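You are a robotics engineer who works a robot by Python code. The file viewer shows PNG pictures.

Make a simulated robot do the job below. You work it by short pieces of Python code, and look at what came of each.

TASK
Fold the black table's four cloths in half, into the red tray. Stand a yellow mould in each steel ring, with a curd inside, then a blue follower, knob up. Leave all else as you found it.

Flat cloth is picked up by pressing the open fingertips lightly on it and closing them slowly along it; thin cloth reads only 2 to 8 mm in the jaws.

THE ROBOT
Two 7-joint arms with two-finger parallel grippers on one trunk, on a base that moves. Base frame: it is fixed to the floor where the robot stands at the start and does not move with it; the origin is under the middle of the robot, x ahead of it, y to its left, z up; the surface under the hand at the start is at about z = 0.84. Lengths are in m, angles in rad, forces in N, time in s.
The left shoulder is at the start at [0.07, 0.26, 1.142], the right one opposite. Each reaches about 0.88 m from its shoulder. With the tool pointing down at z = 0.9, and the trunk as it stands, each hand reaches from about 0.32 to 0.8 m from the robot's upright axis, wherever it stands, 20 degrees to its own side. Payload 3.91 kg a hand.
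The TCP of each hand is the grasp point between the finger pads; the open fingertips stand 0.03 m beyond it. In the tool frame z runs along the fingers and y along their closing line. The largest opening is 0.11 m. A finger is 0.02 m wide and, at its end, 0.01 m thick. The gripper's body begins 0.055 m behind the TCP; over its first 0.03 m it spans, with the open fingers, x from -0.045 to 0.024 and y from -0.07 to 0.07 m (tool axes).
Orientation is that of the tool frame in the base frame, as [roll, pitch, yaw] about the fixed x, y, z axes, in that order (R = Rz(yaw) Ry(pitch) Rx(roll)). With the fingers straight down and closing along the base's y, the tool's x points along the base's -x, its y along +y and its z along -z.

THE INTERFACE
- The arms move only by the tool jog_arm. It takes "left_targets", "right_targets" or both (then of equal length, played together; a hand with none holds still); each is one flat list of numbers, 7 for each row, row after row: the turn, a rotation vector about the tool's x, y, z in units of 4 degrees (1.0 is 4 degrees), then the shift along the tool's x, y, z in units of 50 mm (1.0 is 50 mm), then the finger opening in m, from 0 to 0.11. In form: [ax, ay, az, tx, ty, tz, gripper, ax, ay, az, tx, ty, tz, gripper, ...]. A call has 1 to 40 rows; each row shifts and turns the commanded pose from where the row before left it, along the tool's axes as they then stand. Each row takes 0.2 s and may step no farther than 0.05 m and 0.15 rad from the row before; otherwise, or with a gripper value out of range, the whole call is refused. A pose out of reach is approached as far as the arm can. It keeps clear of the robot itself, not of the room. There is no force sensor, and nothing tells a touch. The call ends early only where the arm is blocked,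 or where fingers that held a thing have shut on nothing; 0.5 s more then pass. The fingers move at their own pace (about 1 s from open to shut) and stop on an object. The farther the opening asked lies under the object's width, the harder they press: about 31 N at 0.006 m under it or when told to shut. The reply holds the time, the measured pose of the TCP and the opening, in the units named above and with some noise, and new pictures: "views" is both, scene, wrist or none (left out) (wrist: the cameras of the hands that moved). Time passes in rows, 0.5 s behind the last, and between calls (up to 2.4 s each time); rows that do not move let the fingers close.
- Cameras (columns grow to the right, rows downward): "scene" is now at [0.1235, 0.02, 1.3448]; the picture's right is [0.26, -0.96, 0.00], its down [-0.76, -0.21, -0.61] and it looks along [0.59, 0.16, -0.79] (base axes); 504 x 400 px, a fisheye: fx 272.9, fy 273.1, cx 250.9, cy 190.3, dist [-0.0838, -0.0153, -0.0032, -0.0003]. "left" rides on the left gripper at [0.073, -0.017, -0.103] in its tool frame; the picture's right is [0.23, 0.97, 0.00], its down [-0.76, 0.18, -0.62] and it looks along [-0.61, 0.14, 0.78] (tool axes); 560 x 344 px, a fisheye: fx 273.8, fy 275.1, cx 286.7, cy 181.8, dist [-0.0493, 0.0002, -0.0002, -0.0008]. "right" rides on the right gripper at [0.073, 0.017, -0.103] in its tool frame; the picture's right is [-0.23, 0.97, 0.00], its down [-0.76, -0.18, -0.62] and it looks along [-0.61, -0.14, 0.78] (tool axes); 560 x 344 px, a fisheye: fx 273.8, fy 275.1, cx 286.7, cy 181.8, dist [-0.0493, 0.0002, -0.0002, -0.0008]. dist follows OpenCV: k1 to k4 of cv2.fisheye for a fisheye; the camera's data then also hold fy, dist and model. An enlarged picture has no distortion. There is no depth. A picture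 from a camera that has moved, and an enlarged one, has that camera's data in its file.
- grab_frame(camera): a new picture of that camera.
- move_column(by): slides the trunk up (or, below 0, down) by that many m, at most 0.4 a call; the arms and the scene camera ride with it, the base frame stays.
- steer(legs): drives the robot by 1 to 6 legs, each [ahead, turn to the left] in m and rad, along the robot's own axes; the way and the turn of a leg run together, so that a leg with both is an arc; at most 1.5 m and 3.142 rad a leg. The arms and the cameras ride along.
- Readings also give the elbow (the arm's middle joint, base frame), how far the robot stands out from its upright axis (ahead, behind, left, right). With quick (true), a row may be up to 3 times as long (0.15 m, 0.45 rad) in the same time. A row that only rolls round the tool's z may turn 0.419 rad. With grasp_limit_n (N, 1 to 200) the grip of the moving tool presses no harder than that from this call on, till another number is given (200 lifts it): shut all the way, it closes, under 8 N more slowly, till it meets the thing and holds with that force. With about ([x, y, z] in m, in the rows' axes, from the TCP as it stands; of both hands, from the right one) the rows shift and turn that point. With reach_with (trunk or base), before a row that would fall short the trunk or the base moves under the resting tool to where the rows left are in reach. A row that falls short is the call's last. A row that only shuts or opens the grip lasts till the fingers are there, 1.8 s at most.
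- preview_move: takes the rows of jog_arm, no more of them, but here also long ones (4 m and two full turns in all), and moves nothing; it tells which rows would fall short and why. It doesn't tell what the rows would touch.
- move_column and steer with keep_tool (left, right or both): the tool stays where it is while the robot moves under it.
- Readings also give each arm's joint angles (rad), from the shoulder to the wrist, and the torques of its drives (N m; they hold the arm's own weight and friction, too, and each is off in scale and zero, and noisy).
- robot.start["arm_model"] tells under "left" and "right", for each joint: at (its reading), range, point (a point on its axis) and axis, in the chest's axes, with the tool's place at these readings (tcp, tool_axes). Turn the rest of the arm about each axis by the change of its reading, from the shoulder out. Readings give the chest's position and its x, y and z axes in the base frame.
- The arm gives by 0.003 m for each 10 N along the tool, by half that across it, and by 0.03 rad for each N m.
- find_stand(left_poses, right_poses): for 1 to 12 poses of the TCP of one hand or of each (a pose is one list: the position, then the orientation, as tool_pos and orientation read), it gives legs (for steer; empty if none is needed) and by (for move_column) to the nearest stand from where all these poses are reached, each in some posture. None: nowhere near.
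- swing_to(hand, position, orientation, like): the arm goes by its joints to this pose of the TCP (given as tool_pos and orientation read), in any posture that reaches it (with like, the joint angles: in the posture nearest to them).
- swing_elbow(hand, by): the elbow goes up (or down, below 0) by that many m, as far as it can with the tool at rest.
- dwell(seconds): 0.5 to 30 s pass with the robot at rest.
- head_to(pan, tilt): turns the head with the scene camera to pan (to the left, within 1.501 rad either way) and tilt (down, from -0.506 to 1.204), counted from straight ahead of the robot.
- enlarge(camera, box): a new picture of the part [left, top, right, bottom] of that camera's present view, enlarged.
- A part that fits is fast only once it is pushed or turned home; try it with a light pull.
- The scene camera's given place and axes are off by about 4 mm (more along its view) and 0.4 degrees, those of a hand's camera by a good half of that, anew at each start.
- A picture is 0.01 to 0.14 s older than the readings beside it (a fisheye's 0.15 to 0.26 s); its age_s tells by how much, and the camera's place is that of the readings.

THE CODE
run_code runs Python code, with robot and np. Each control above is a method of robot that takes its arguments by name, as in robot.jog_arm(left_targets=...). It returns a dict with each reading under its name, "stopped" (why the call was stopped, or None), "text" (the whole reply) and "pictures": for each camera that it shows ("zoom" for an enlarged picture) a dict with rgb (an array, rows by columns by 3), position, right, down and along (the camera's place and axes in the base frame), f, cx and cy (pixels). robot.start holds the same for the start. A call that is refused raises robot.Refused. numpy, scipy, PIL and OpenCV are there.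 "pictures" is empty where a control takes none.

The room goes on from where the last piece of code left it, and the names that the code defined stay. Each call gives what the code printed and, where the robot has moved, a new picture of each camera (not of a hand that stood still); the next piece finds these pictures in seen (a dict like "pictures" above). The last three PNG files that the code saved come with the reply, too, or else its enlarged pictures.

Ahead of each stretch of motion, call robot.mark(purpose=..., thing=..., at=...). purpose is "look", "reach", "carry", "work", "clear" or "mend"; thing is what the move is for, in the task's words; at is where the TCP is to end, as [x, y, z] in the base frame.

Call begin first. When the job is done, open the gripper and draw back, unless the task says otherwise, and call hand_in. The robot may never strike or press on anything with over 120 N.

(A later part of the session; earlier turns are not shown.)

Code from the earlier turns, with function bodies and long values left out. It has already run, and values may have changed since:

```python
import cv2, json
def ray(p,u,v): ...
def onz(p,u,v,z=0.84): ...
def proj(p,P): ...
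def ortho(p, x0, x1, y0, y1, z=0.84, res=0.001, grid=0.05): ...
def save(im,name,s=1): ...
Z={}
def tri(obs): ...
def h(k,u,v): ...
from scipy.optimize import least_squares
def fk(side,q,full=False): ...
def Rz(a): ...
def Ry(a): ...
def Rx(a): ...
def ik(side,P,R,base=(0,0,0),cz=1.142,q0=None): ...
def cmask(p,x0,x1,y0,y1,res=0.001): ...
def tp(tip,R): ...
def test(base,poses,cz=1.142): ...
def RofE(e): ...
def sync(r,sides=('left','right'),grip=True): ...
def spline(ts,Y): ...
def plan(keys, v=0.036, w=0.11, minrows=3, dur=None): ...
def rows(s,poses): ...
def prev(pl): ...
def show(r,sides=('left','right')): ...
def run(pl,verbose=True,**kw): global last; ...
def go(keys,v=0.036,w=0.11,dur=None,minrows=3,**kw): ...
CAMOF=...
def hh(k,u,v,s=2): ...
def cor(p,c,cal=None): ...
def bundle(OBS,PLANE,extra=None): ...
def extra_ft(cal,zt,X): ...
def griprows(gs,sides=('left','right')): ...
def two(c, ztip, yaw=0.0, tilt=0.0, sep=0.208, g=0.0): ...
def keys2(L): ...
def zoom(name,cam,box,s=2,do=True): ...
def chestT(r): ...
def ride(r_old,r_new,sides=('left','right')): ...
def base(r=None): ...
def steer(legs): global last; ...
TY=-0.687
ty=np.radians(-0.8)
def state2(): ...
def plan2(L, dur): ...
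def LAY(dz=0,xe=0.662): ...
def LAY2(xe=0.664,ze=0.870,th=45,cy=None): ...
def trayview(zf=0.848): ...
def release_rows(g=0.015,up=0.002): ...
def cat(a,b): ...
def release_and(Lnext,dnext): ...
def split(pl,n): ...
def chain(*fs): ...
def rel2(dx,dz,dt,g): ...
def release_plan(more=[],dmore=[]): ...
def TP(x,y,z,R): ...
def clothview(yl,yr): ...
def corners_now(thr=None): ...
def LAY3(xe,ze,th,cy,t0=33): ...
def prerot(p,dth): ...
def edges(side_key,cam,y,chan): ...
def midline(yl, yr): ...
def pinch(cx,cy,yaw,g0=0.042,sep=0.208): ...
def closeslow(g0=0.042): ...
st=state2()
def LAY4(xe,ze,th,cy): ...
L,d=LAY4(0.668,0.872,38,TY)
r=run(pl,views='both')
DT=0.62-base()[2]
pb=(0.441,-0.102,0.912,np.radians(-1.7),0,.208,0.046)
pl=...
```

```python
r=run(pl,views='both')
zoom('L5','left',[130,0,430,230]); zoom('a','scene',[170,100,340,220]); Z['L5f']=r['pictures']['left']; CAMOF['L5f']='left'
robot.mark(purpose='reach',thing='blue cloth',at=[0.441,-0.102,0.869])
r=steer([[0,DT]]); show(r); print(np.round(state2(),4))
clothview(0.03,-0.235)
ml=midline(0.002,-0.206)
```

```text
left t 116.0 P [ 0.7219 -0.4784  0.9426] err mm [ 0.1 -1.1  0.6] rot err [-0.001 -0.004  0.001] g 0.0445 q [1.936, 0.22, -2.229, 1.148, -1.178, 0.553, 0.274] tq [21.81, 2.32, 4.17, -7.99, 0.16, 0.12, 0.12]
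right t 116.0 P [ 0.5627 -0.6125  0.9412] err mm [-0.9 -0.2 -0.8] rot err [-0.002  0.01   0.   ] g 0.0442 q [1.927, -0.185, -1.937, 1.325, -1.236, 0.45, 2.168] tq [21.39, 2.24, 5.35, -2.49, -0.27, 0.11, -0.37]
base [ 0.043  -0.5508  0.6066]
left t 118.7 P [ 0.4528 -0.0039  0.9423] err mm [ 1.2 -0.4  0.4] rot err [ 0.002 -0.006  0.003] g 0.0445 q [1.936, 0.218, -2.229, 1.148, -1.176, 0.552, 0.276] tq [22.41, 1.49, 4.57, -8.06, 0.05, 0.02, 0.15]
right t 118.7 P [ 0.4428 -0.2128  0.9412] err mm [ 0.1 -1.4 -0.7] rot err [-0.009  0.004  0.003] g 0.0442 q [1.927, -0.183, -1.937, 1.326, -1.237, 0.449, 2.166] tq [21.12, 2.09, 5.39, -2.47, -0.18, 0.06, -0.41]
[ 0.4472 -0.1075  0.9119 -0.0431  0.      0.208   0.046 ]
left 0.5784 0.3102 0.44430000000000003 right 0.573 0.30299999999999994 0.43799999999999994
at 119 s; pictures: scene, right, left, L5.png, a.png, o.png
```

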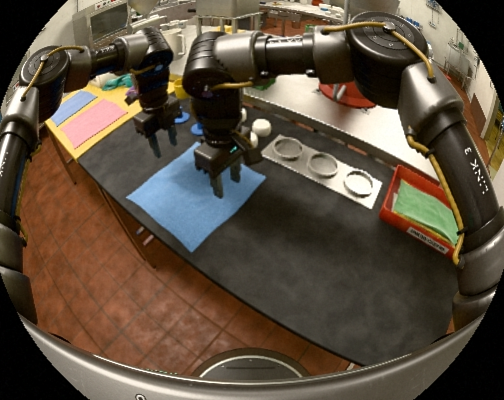

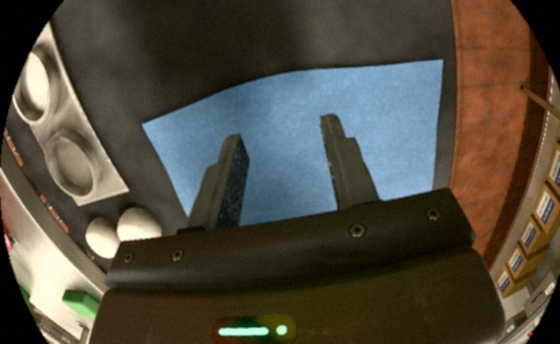

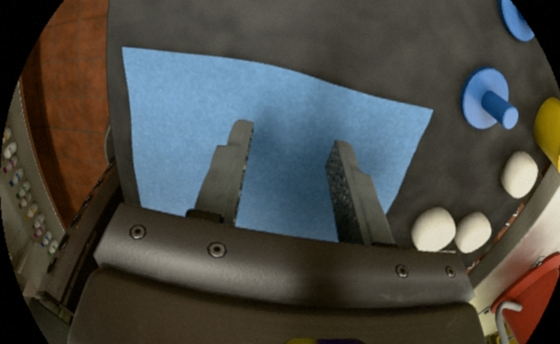

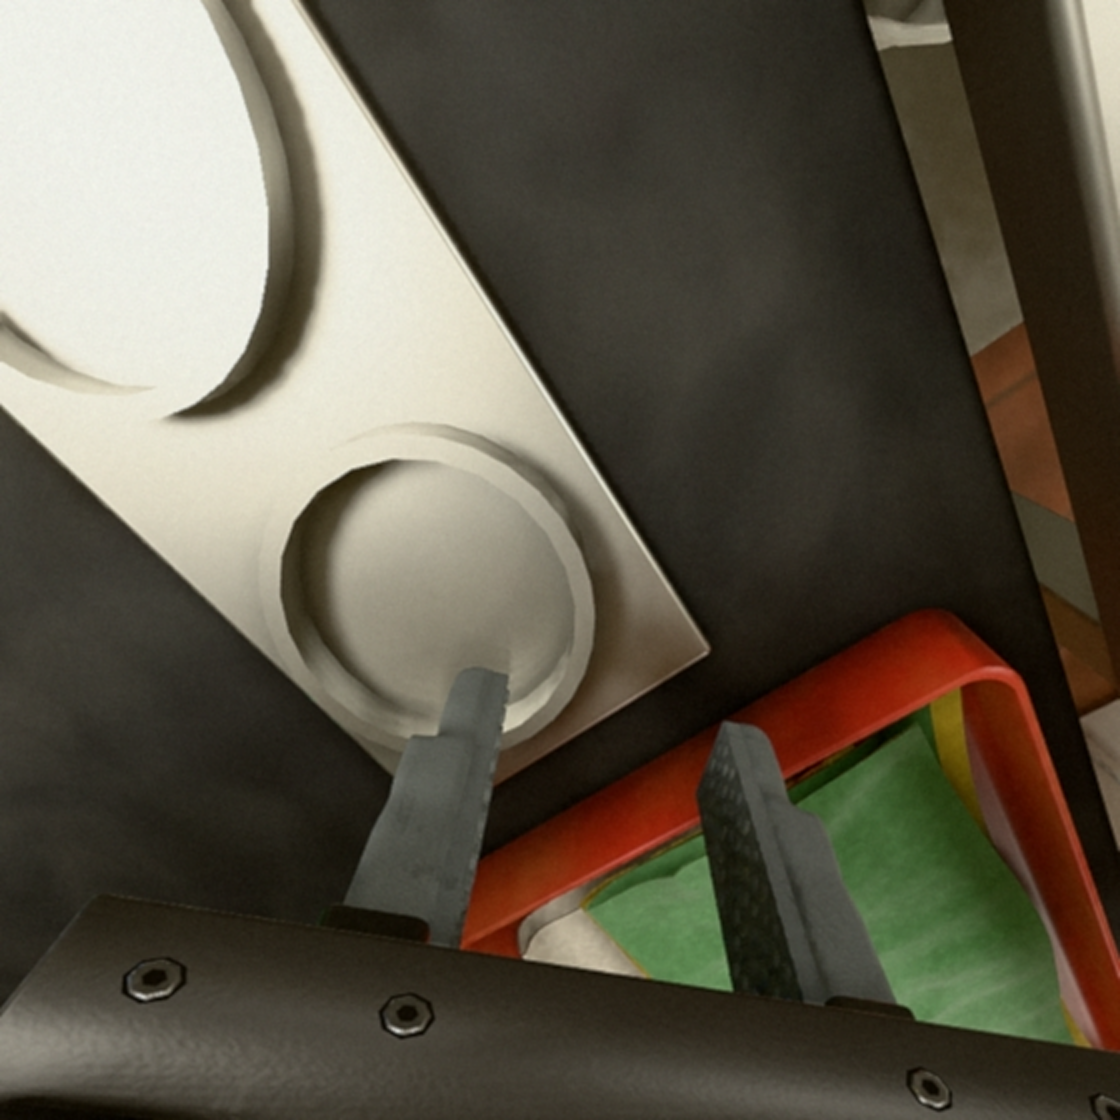

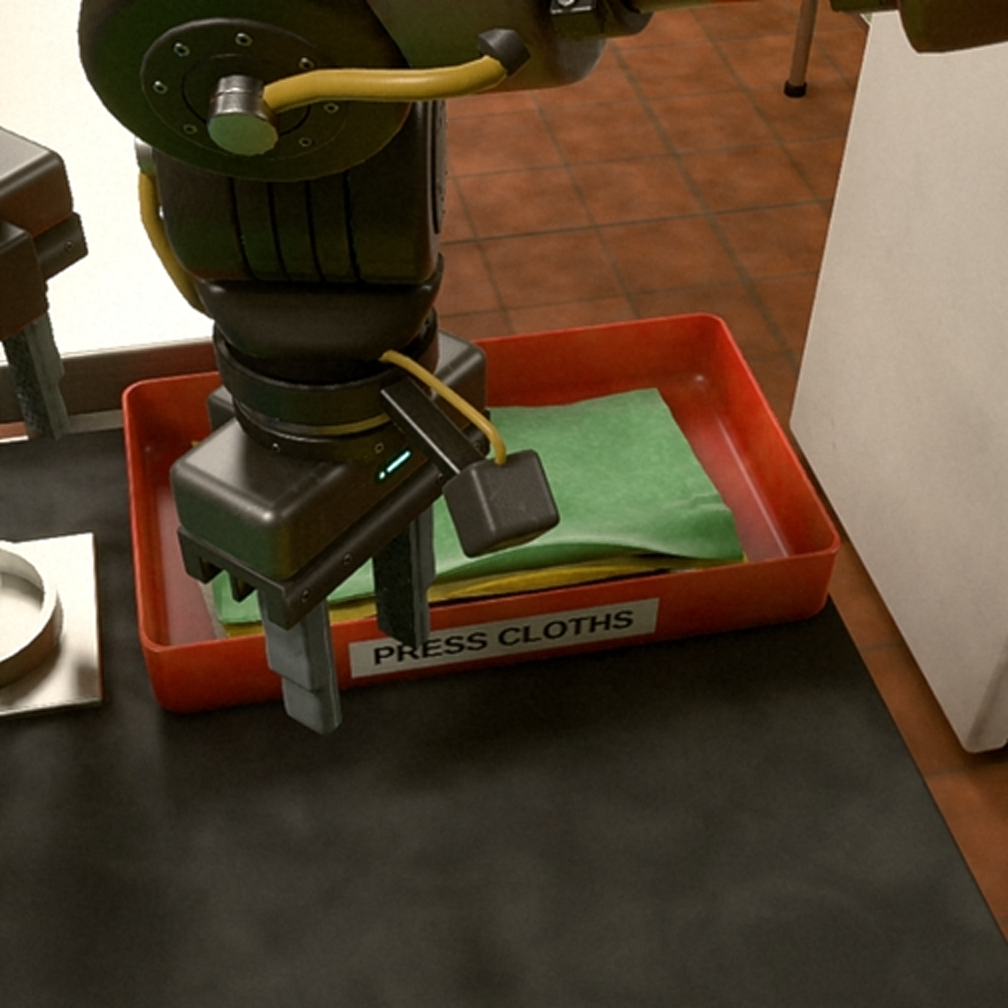

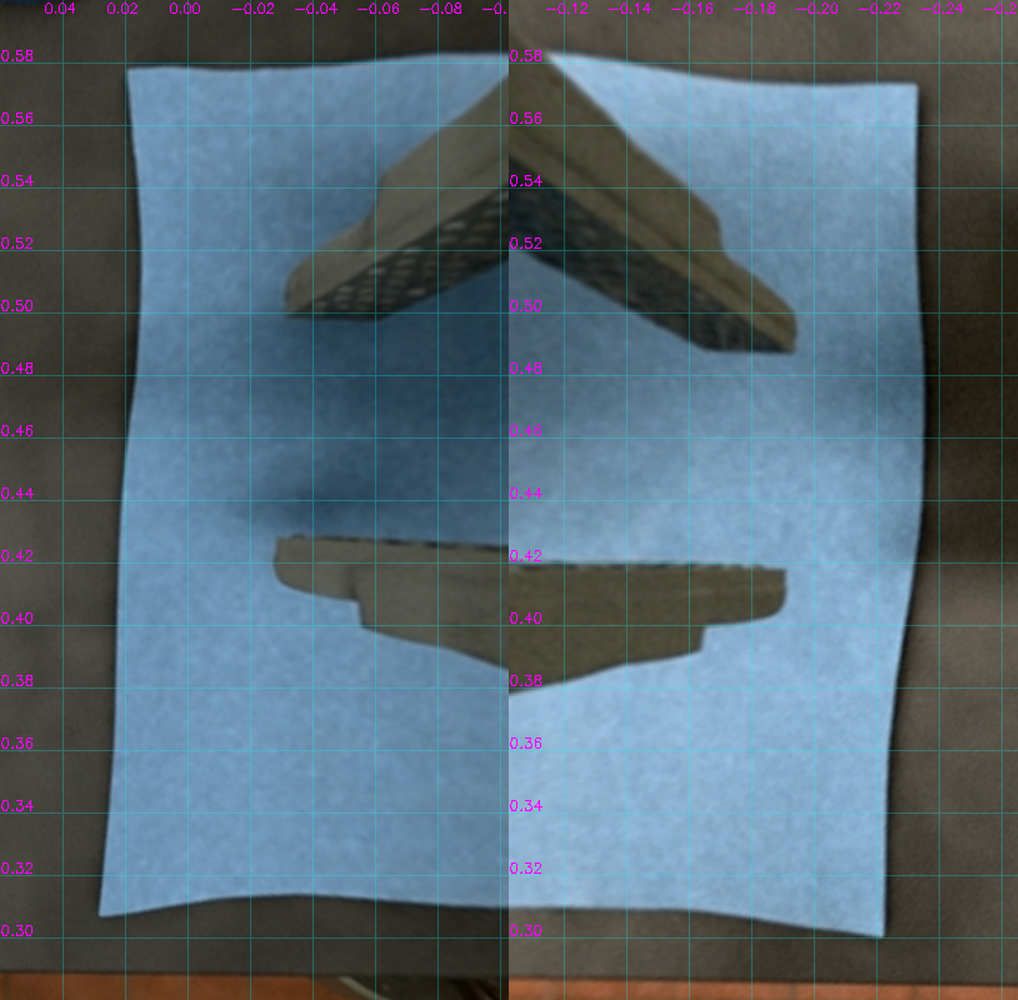

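```python
yb=np.radians(-1.75); cb=(0.4412,-0.1065)
def Qb(z,g): return two(cb,z,yb,0,.208,g)
g0=0.042
a=plan({'left':[Qb(0.865,g0)['left'],Qb(0.855,g0)['left']],'right':[Qb(0.851,g0)['right'],Qb(0.8394,g0)['right']]},dur=[3.5,3])
r=run(a)
robot.mark(purpose='work',thing='blue cloth',at=[0.441,-0.1065,0.869])
gs=[0.038,0.034,0.030,0.026,0.022,0.018,0.014]
Rr=[Qb(0.8394-0.00012*(i+1),g)['right'] for i,g in enumerate(gs)]; Rr+=[(Rr[-1][0],Rr[-1][1],0.0)]*5
Ll=[Qb(0.855,g0)['left']]*8+[Qb(z,g0)['left'] for z in(0.852,0.846,0.841,0.8394)]
Ll+=[Qb(0.8394-0.00012*(i+1),g)['left'] for i,g in enumerate(gs)]; Ll+=[(Ll[-1][0],Ll[-1][1],0.0)]
Rr+=[Rr[-1]]*(len(Ll)-len(Rr))
r=run({'left':Ll,'right':Rr},views='wrist')
clothview(0.03,-0.235)
zoom('b2','left',[230,70,370,190]);zoom('c2','right',[205,60,345,180]);
```

```text
left t 120.5 P [ 0.4455 -0.0034  0.8857] err mm [ 1.1 -0.9  0.7] rot err [ 0.005 -0.006 -0.002] g 0.0417 q [1.84, 0.25, -2.213, 1.182, -1.121, 0.447, 0.312] tq [22.0, 1.95, 4.93, -7.15, 0.15, -0.07, 0.13]
right t 120.5 P [ 0.4378 -0.2125  0.8717] err mm [-0.2 -2.   2.3] rot err [-0.009  0.002  0.001] g 0.0412 q [1.792, -0.201, -1.983, 1.312, -1.187, 0.33, 2.166] tq [18.82, -0.69, 4.17, -1.35, -0.01, 0.16, -0.41]
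left t 133.1 P [ 0.4455 -0.0033  0.8713] err mm [ 1.1 -0.8  2.7] rot err [ 0.007 -0.009  0.003] g 0.0022 q [1.812, 0.25, -2.21, 1.176, -1.107, 0.422, 0.319] tq [20.13, 0.88, 4.63, -6.42, 0.08, 0.14, 0.11]
right t 133.1 P [ 0.4372 -0.2123  0.8717] err mm [-0.8 -1.8  3.1] rot err [-0.007  0.009  0.004] g 0.0034 q [1.791, -0.197, -1.979, 1.312, -1.183, 0.332, 2.161] tq [18.67, 0.56, 3.37, -1.3, -0.58, 0.12, -0.43]
at 133 s; pictures: scene, right, left, o.png, b2.png, c2.png
```

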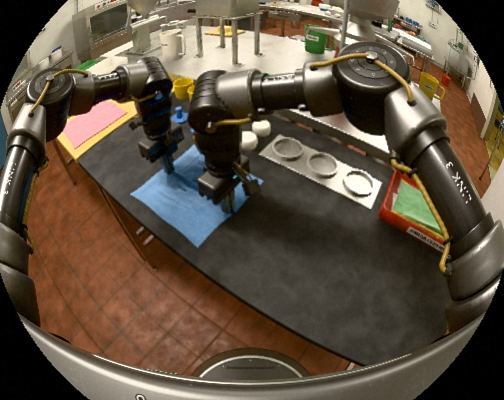

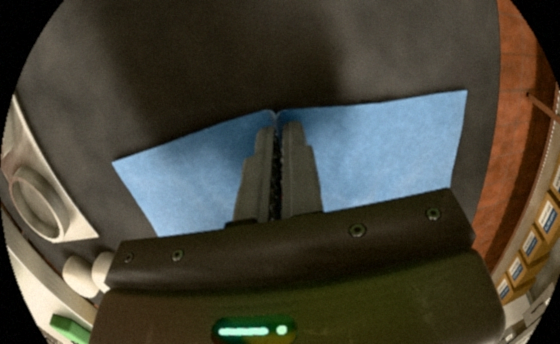

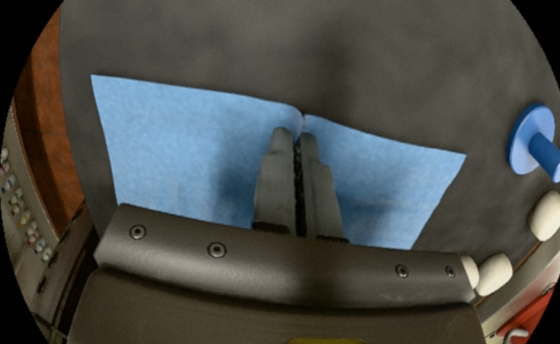

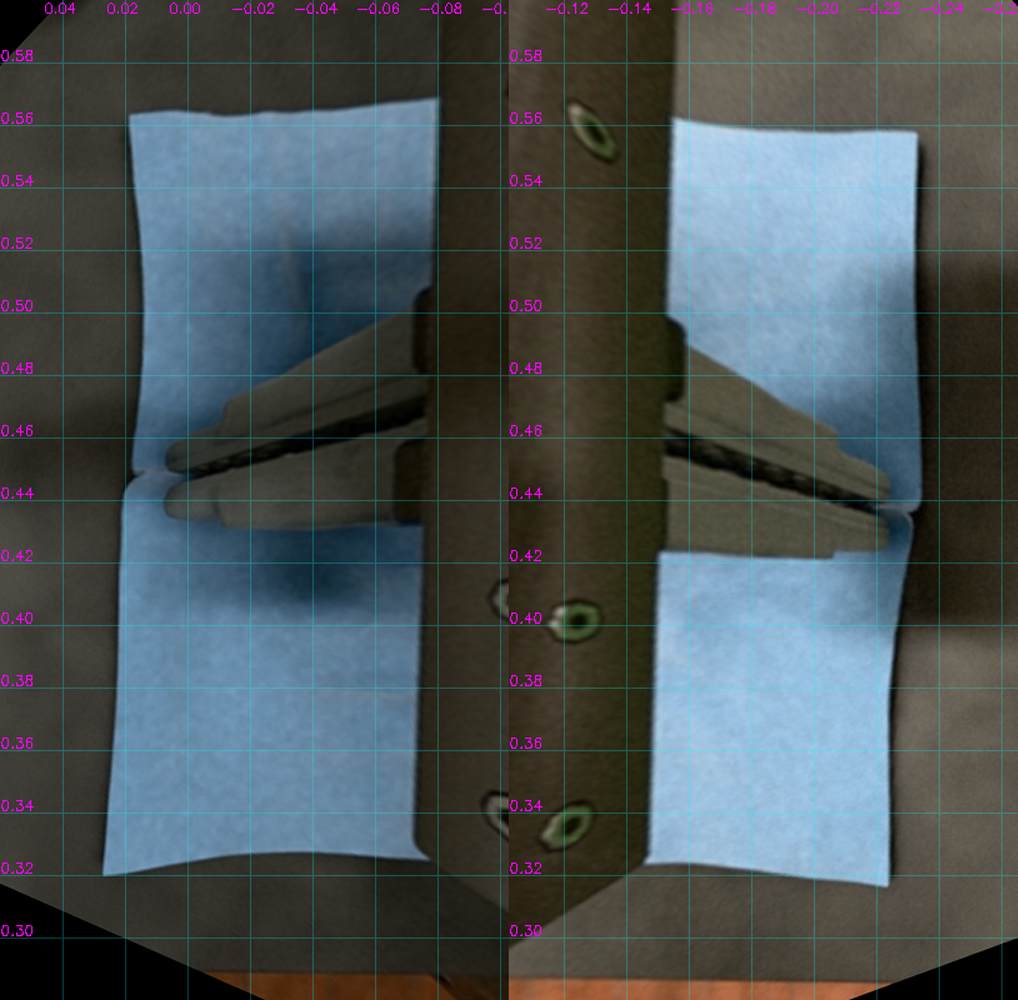

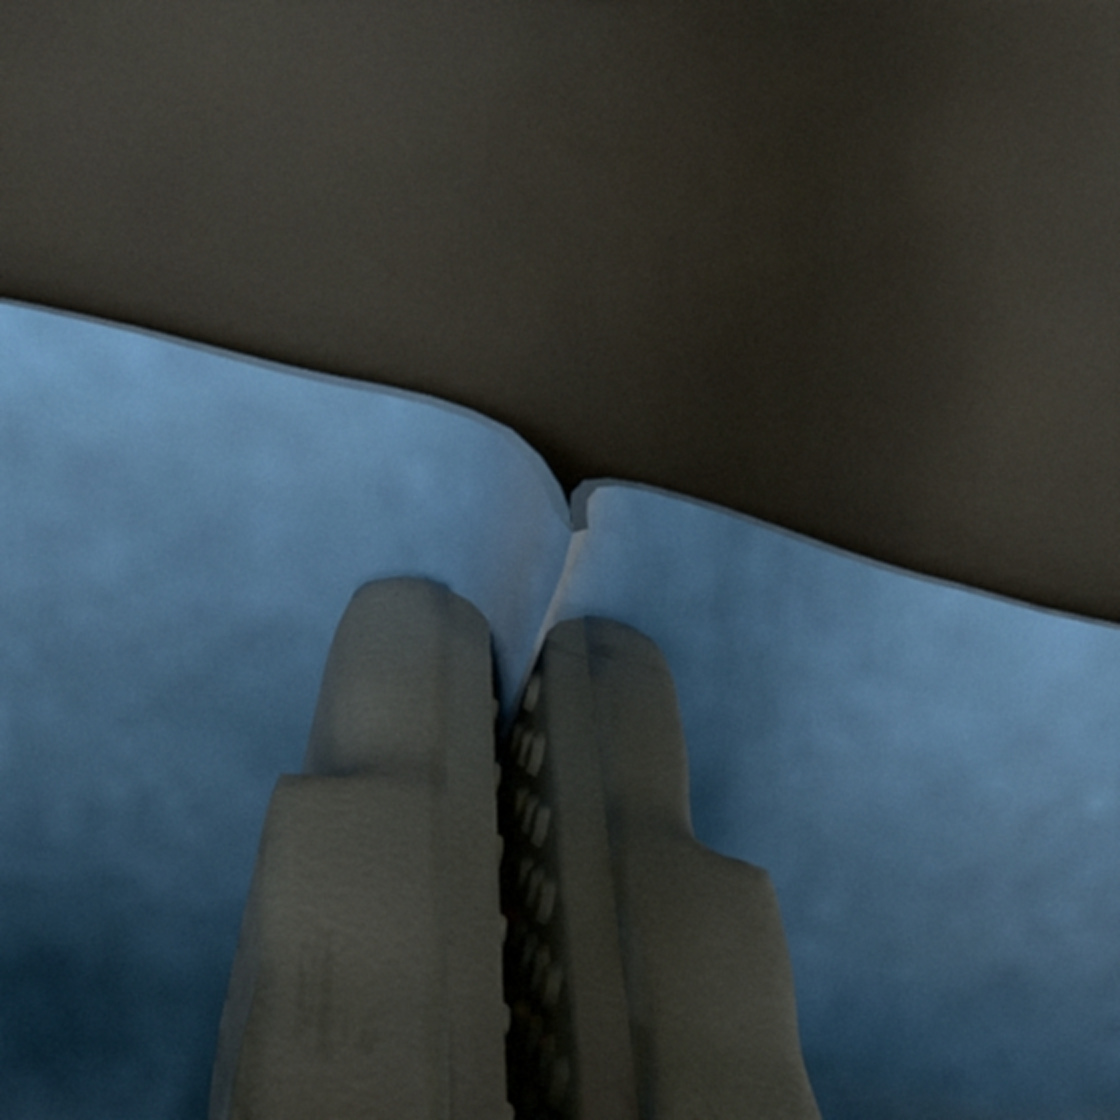

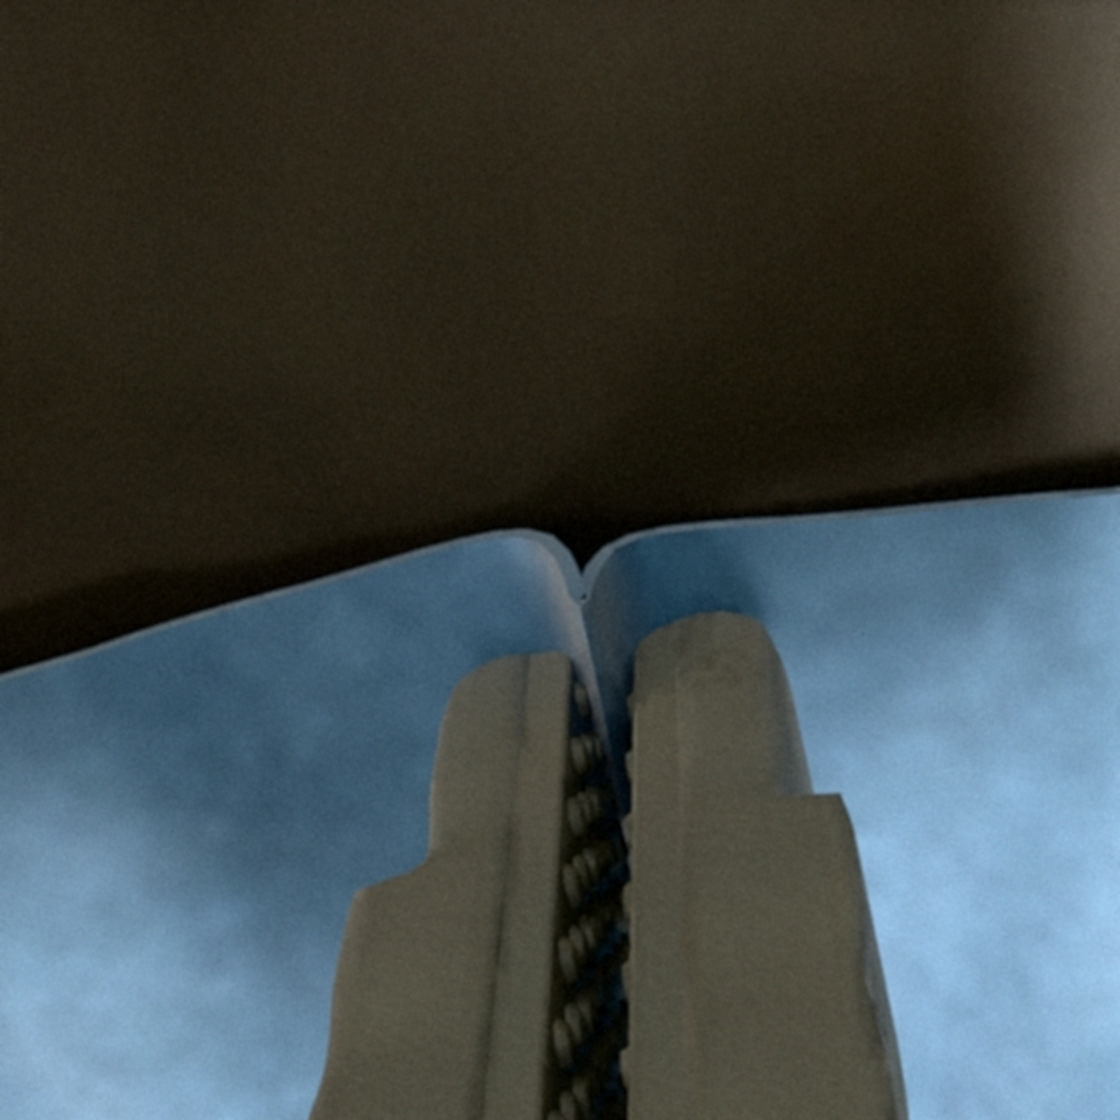

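```python
robot.mark(purpose='work',thing='blue cloth',at=[0.51,-0.224,1.07])
st=state2()
DT=-0.21-base()[2]
pl=plan2([(st[0],st[1],0.90,st[3],0,.208,0),(st[0]+0.008,st[1]-0.01,0.99,st[3]+0.08,1,.208,0),prerot((0.60,-0.67,1.045,-0.2,10,.208,0),DT)],[3,3,7])
print(len(pl['left']),prev(pl))
r=run(pl,views='wrist')
Z['L6f']=r['pictures']['left'];Z['R6f']=r['pictures']['right'];CAMOF['L6f']='left';CAMOF['R6f']='right'
robot.mark(purpose='carry',thing='blue cloth',at=[0.647,TY,0.90])
r=steer([[0,DT]]); show(r)
zoom('a','scene',[150,100,360,240]);zoom('b','left',[230,20,470,230]);zoom('c','right',[110,20,330,230]);
```

```text
13 every row is in reach
left t 136.2 P [ 0.4471 -0.1441  1.0749] err mm [ 0.7 -0.   0.4] rot err [ 0.002 -0.003  0.003] g 0.0022 q [2.232, 0.182, -2.0, 1.599, -1.225, 0.466, 1.408] tq [17.36, 3.4, 5.44, -8.53, 0.11, -0.03, 0.05]
right t 136.2 P [ 0.5676 -0.3131  1.0742] err mm [ 0.9  0.7 -0.3] rot err [-0.008  0.003  0.005] g 0.0022 q [2.278, 0.155, -2.1, 1.597, -1.124, 0.52, 1.4] tq [20.79, -0.21, 4.7, -4.4, -0.23, -0.04, -0.41]
base [ 0.0427 -0.5511 -0.2169]
left t 139.2 P [ 0.6157 -0.5712  1.0747] err mm [ 0.6 -0.3  0.2] rot err [-0.002 -0.01  -0.004] g 0.0022 q [2.232, 0.185, -1.998, 1.607, -1.222, 0.456, 1.407] tq [17.51, 3.4, 5.4, -8.54, 0.16, -0.09, 0.08]
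right t 139.2 P [ 0.5736 -0.7748  1.0746] err mm [ 1.2 -0.3  0.1] rot err [-0.003  0.008 -0.002] g 0.0022 q [2.278, 0.155, -2.098, 1.595, -1.127, 0.522, 1.407] tq [20.61, 0.48, 4.82, -4.19, -0.11, -0.1, -0.4]
at 139 s; pictures: scene, right, left, a.png, b.png, c.png
```

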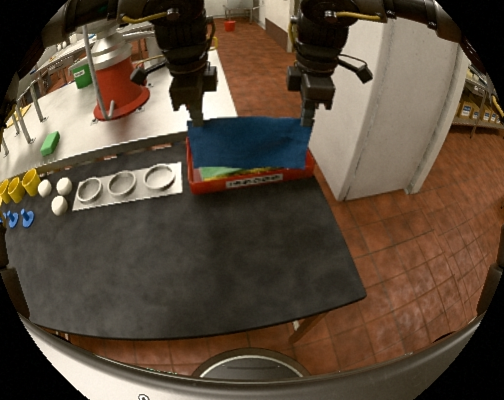

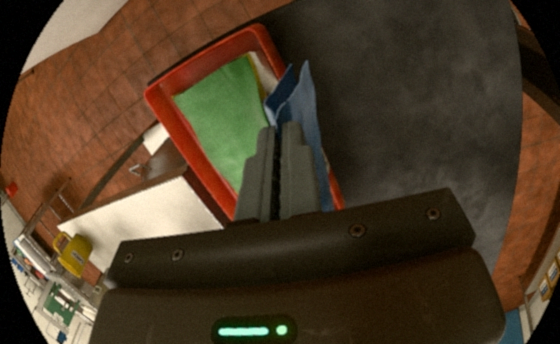

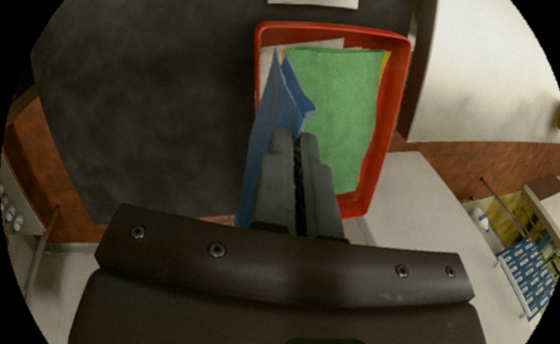

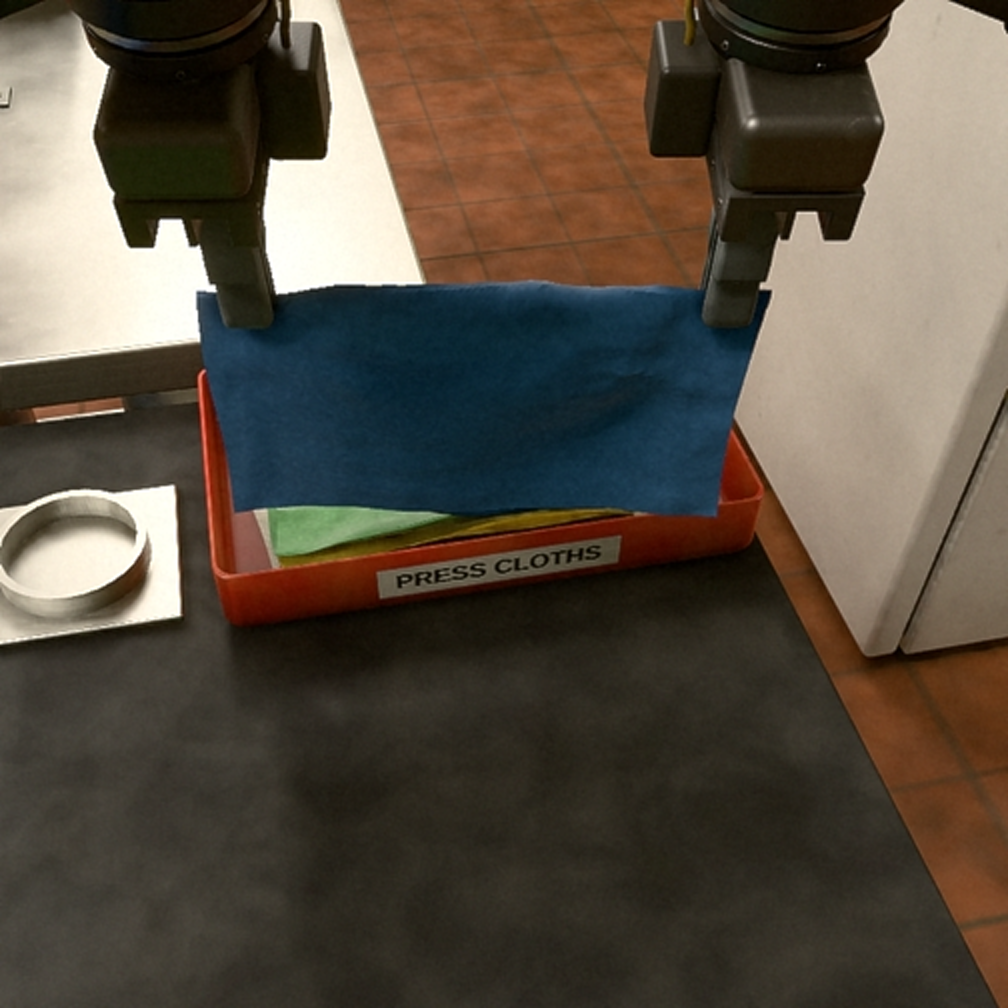

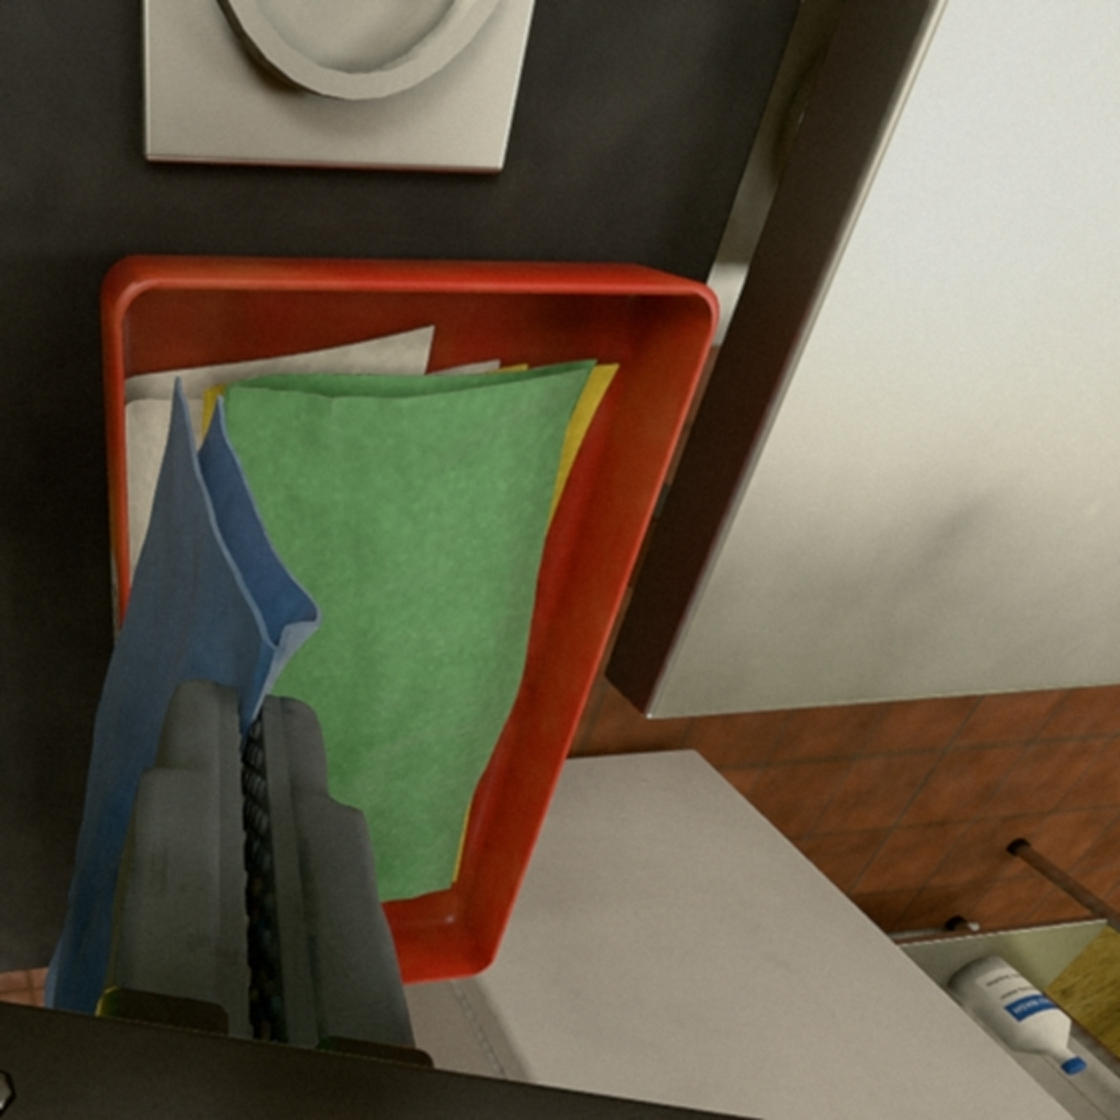

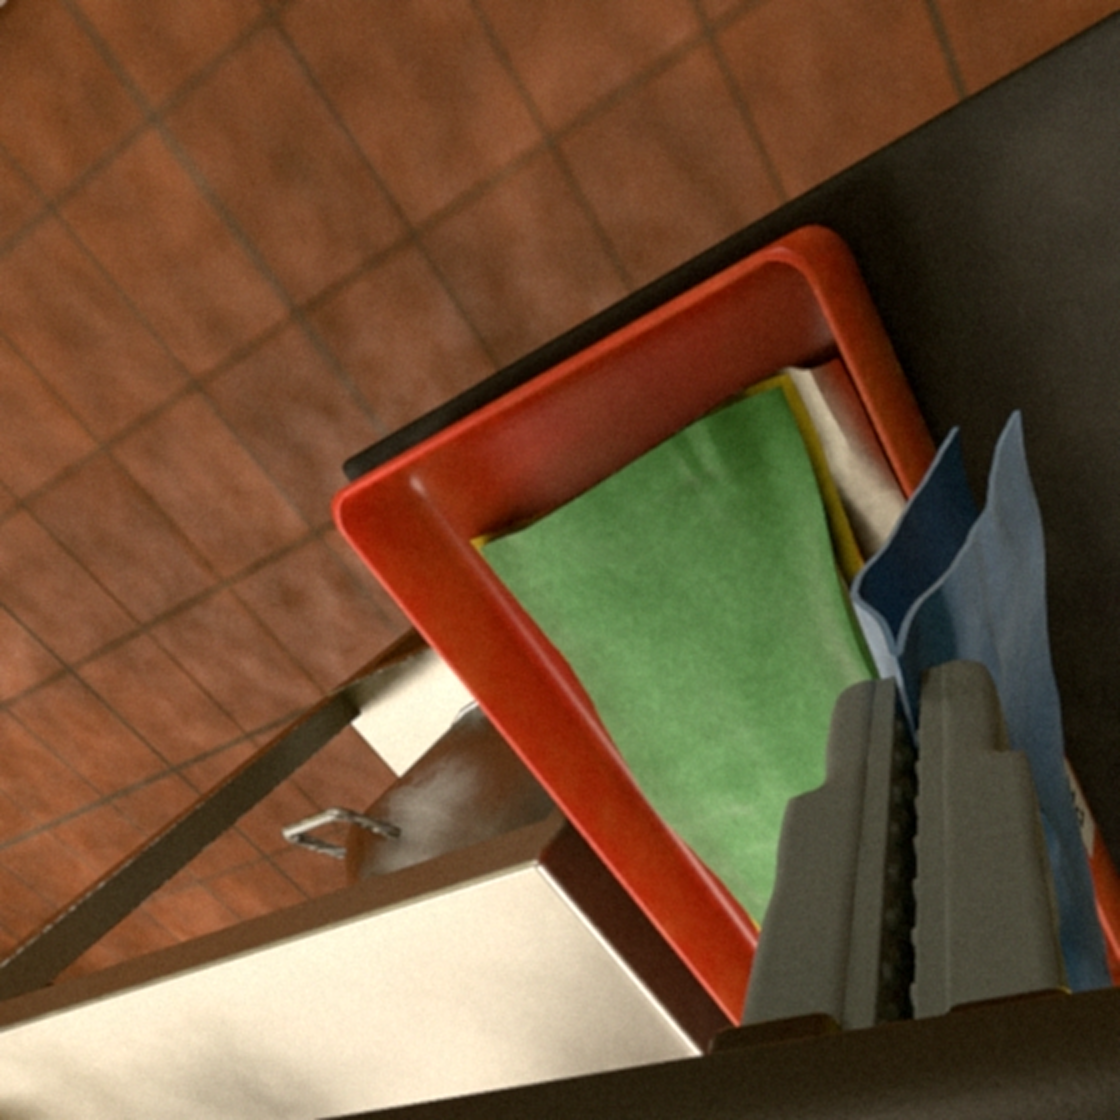

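```python
q=cor(Z['b'],'left')
for n,u,v,z in [('cream bot',433,325,.846),('cream top',500,360,.849),('yel top',527,365,.853),('yel bot',617,364,.847),('green',597,359,.853)]: print(n,onz(q,u/2,v/2,z).round(4))
L,d=LAY4(0.667,0.877,38,TY)
pl=plan2([(0.73,TY+0.003,1.042,-0.06,24,.208,0)]+L,[5,4.5]+d)
print(len(pl['left']),prev(pl))
r=run(pl,views='both')
trayview(0.860)
save(Z['b']['rgb'],'b.png',2);save(Z['c']['rgb'],'c.png',2)
```

```text
cream bot [ 0.7273 -0.5461  0.846 ]
cream top [ 0.7525 -0.5562  0.849 ]
yel top [ 0.7608 -0.557   0.853 ]
yel bot [ 0.7984 -0.5583  0.847 ]
green [ 0.7865 -0.5554  0.853 ]
24 every row is in reach
left t 144.5 P [ 0.6528 -0.583   0.9011] err mm [ 2.8 -0.2  0.5] rot err [-0.005 -0.012 -0.005] g 0.0022 q [1.883, 0.075, -2.122, 1.787, -1.203, -0.447, 1.908] tq [19.42, 4.09, 5.37, -5.57, -0.31, -0.47, 0.1]
right t 144.5 P [ 0.6475 -0.7906  0.8999] err mm [ 0.4  0.1 -0.7] rot err [-0.005  0.014 -0.005] g 0.0025 q [1.85, 0.269, -2.11, 1.723, -0.859, -0.417, 1.206] tq [23.07, -1.62, 6.22, -2.02, 0.15, -0.41, -0.46]
at 145 s; pictures: scene, right, left, o.png, b.png, c.png
```

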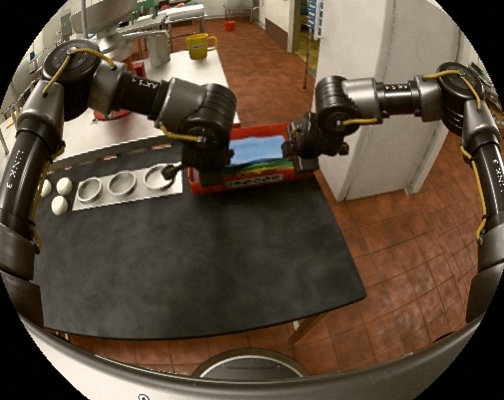

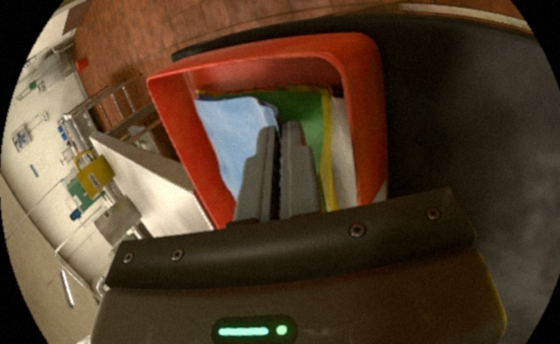

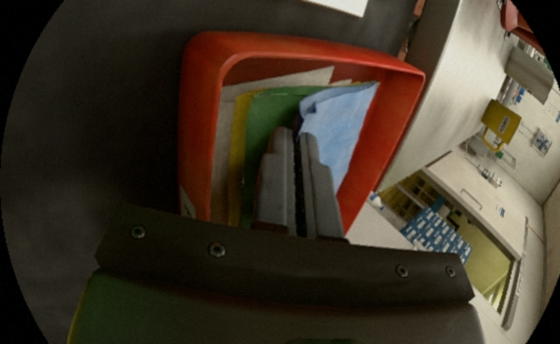

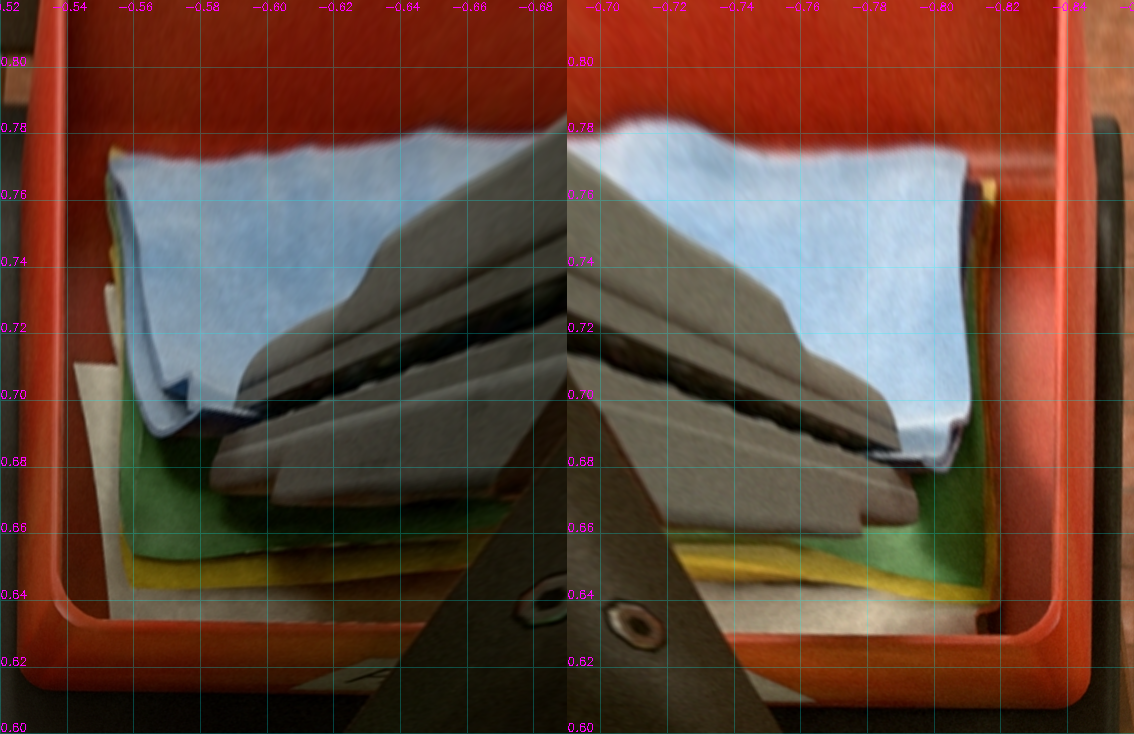

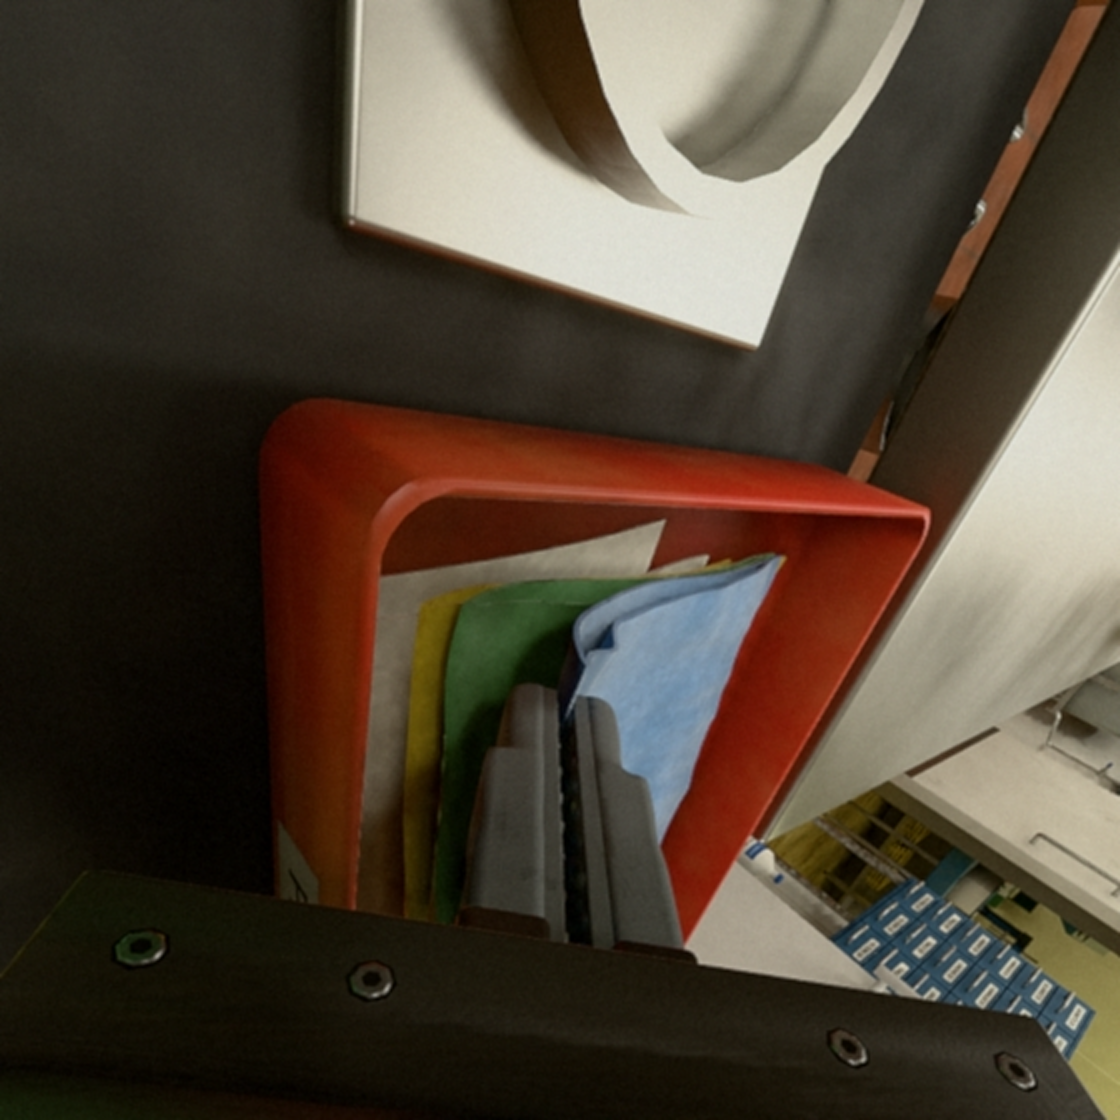

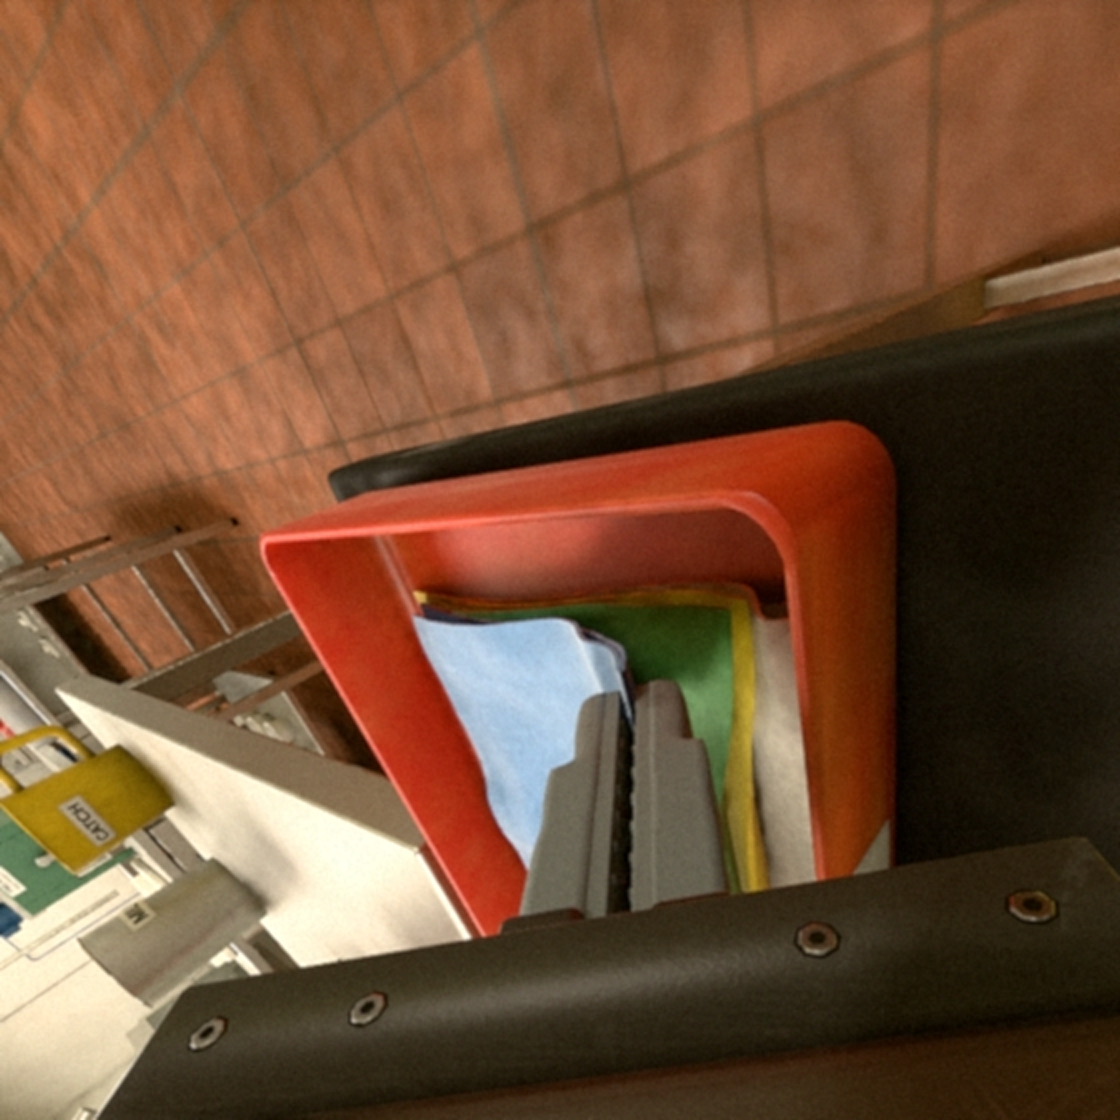

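```python
ZTAB=0.8408
def circ(c,rad,z,n=72):
    a=np.linspace(0,2*np.pi,n,endpoint=False); return np.stack([c[0]+rad*np.cos(a),c[1]+rad*np.sin(a),np.full(n,z)],1)
def mask_of(im,kind):
    hsv=cv2.cvtColor(im,cv2.COLOR_RGB2HSV); H,S,V=[hsv[...,i].astype(int) for i in range(3)]
    if kind=='yellow': m=(H>=17)&(H<=32)&(S>170)&(V>50)
    if kind=='blue': m=(H>=95)&(H<=118)&(S>90)&(V>45)
    if kind=='white': m=(S<80)&(V>115)
    return m.astype(np.uint8)
def hullpts(q,prof,c):
    P=np.vstack([circ(c,rr,z) for rr,z in prof]); uv=proj(q,P)
    from scipy.spatial import ConvexHull
    return uv[ConvexHull(uv).vertices]
def sdist(poly,pts):
    e=np.roll(poly,-1,0)-poly; n=np.stack([e[:,1],-e[:,0]],1); n/=np.linalg.norm(n,axis=1)[:,None]+1e-12
    return ((pts[:,None,:]-poly[None])*n[None]).sum(-1).max(1)
def contour_pts(key,kind,prof,c,band=0.008):
    q=cor(Z[key],CAMOF[key]); m=mask_of(Z[key]['rgb'],kind)
    m=cv2.morphologyEx(m,cv2.MORPH_CLOSE,np.ones((3,3),np.uint8))
    cs,_=cv2.findContours(m,cv2.RETR_EXTERNAL,cv2.CHAIN_APPROX_NONE)
    cs=[k for k in cs if len(k)>30]
    pts=np.vstack([k[:,0] for k in cs]).astype(float)
    sc=(np.array([c[0],c[1],0.87])-q['position'])@q['along']/q['f'] if q.get('model')!='fisheye' else np.linalg.norm(np.array([c[0],c[1],0.87])-q['position'])/q['f']
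    d=sdist(hullpts(q,prof,c),pts)*sc
    return q,pts[np.abs(d)<band],sc
def fit_sil(kind,cs,proffn,p0,views,bands=(0.008,0.004,0.002),freep=True):
    x=np.r_[np.ravel(cs),p0 if freep else []]; n=len(cs)
    gp=lambda x: x[2*n:] if freep else p0
    for band in bands:
        D=[(i,)+contour_pts(k,kind,proffn(gp(x)),x[2*i:2*i+2],band) for i in range(n) for k in views[i]]
        D=[d for d in D if len(d[2])>10]
        def f(x): return np.concatenate([(sdist(hullpts(q,proffn(gp(x)),x[2*i:2*i+2]),pts[::2])+0.5)*sc for i,q,pts,sc in D])
        s=least_squares(f,x,loss='soft_l1',f_scale=0.0007,x_scale=0.001,diff_step=1e-4); x=s.x
    print(kind,'centres',x[:2*n].reshape(-1,2).round(4).tolist(),'par',np.round(gp(x),4),'rms',np.sqrt(np.mean(s.fun**2)).round(4))
    return x[:2*n].reshape(-1,2),gp(x)
mprof=lambda p:[(p[0],ZTAB),(p[1],p[2])]
MC,MP=fit_sil('yellow',[(0.768,0.07),(0.76,0.18),(0.775,0.28)],mprof,[0.036,0.041,0.905],[['L3','z1','curds','R4'],['L3','z1','R3','curds'],['L3','z1','L1']])
def cprof(p): return [(p[0]-p[2]*(1-np.cos(a)),p[1]-p[2]+p[2]*np.sin(a)) for a in np.linspace(0,np.pi/2,5)]+[(p[0]-p[2]*(1-np.cos(a)),ZTAB+p[2]-p[2]*np.sin(a)) for a in np.linspace(0,np.pi/2,5)]
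CC,CP=fit_sil('white',[(0.745,0.0),(0.735,-0.11),(0.655,-0.11)],cprof,[0.028,0.88,0.01],[['L1','R4','z1','curds','S2','L3'],['R4','S2','L3'],['R4','R1','S2','curds']])
def overlay(key,items,s=2):
    q=cor(Z[key],CAMOF[key]); im=cv2.resize(Z[key]['rgb'],None,fx=s,fy=s,interpolation=cv2.INTER_CUBIC)
    for c,rr,z in items:
        uv=(proj(q,circ(c,rr,z))+.5)*s-.5
        for a in uv[::2]: cv2.circle(im,(int(round(a[0])),int(round(a[1]))),1,(255,0,255),-1)
    return im
it=[(c,MP[1],MP[2]) for c in MC]+[(c,MP[0],ZTAB) for c in MC]+[(c,MP[1]-0.004,MP[2]) for c in MC]+[(c,CP[0],(CP[1]+ZTAB)/2) for c in CC]
save(overlay('L3',it),'a.png');save(overlay('curds',it),'b.png');save(overlay('R4',it),'c.png')
```

```text
yellow centres [[0.7773, 0.0742], [0.7642, 0.1823], [0.7779, 0.2834]] par [0.0363 0.0416 0.9017] rms 0.001
white centres [[0.7477, -0.0074], [0.7318, -0.1118], [0.6548, -0.1139]] par [0.029  0.875  0.0142] rms 0.0008
at 145 s; pictures: a.png, b.png, c.png
```

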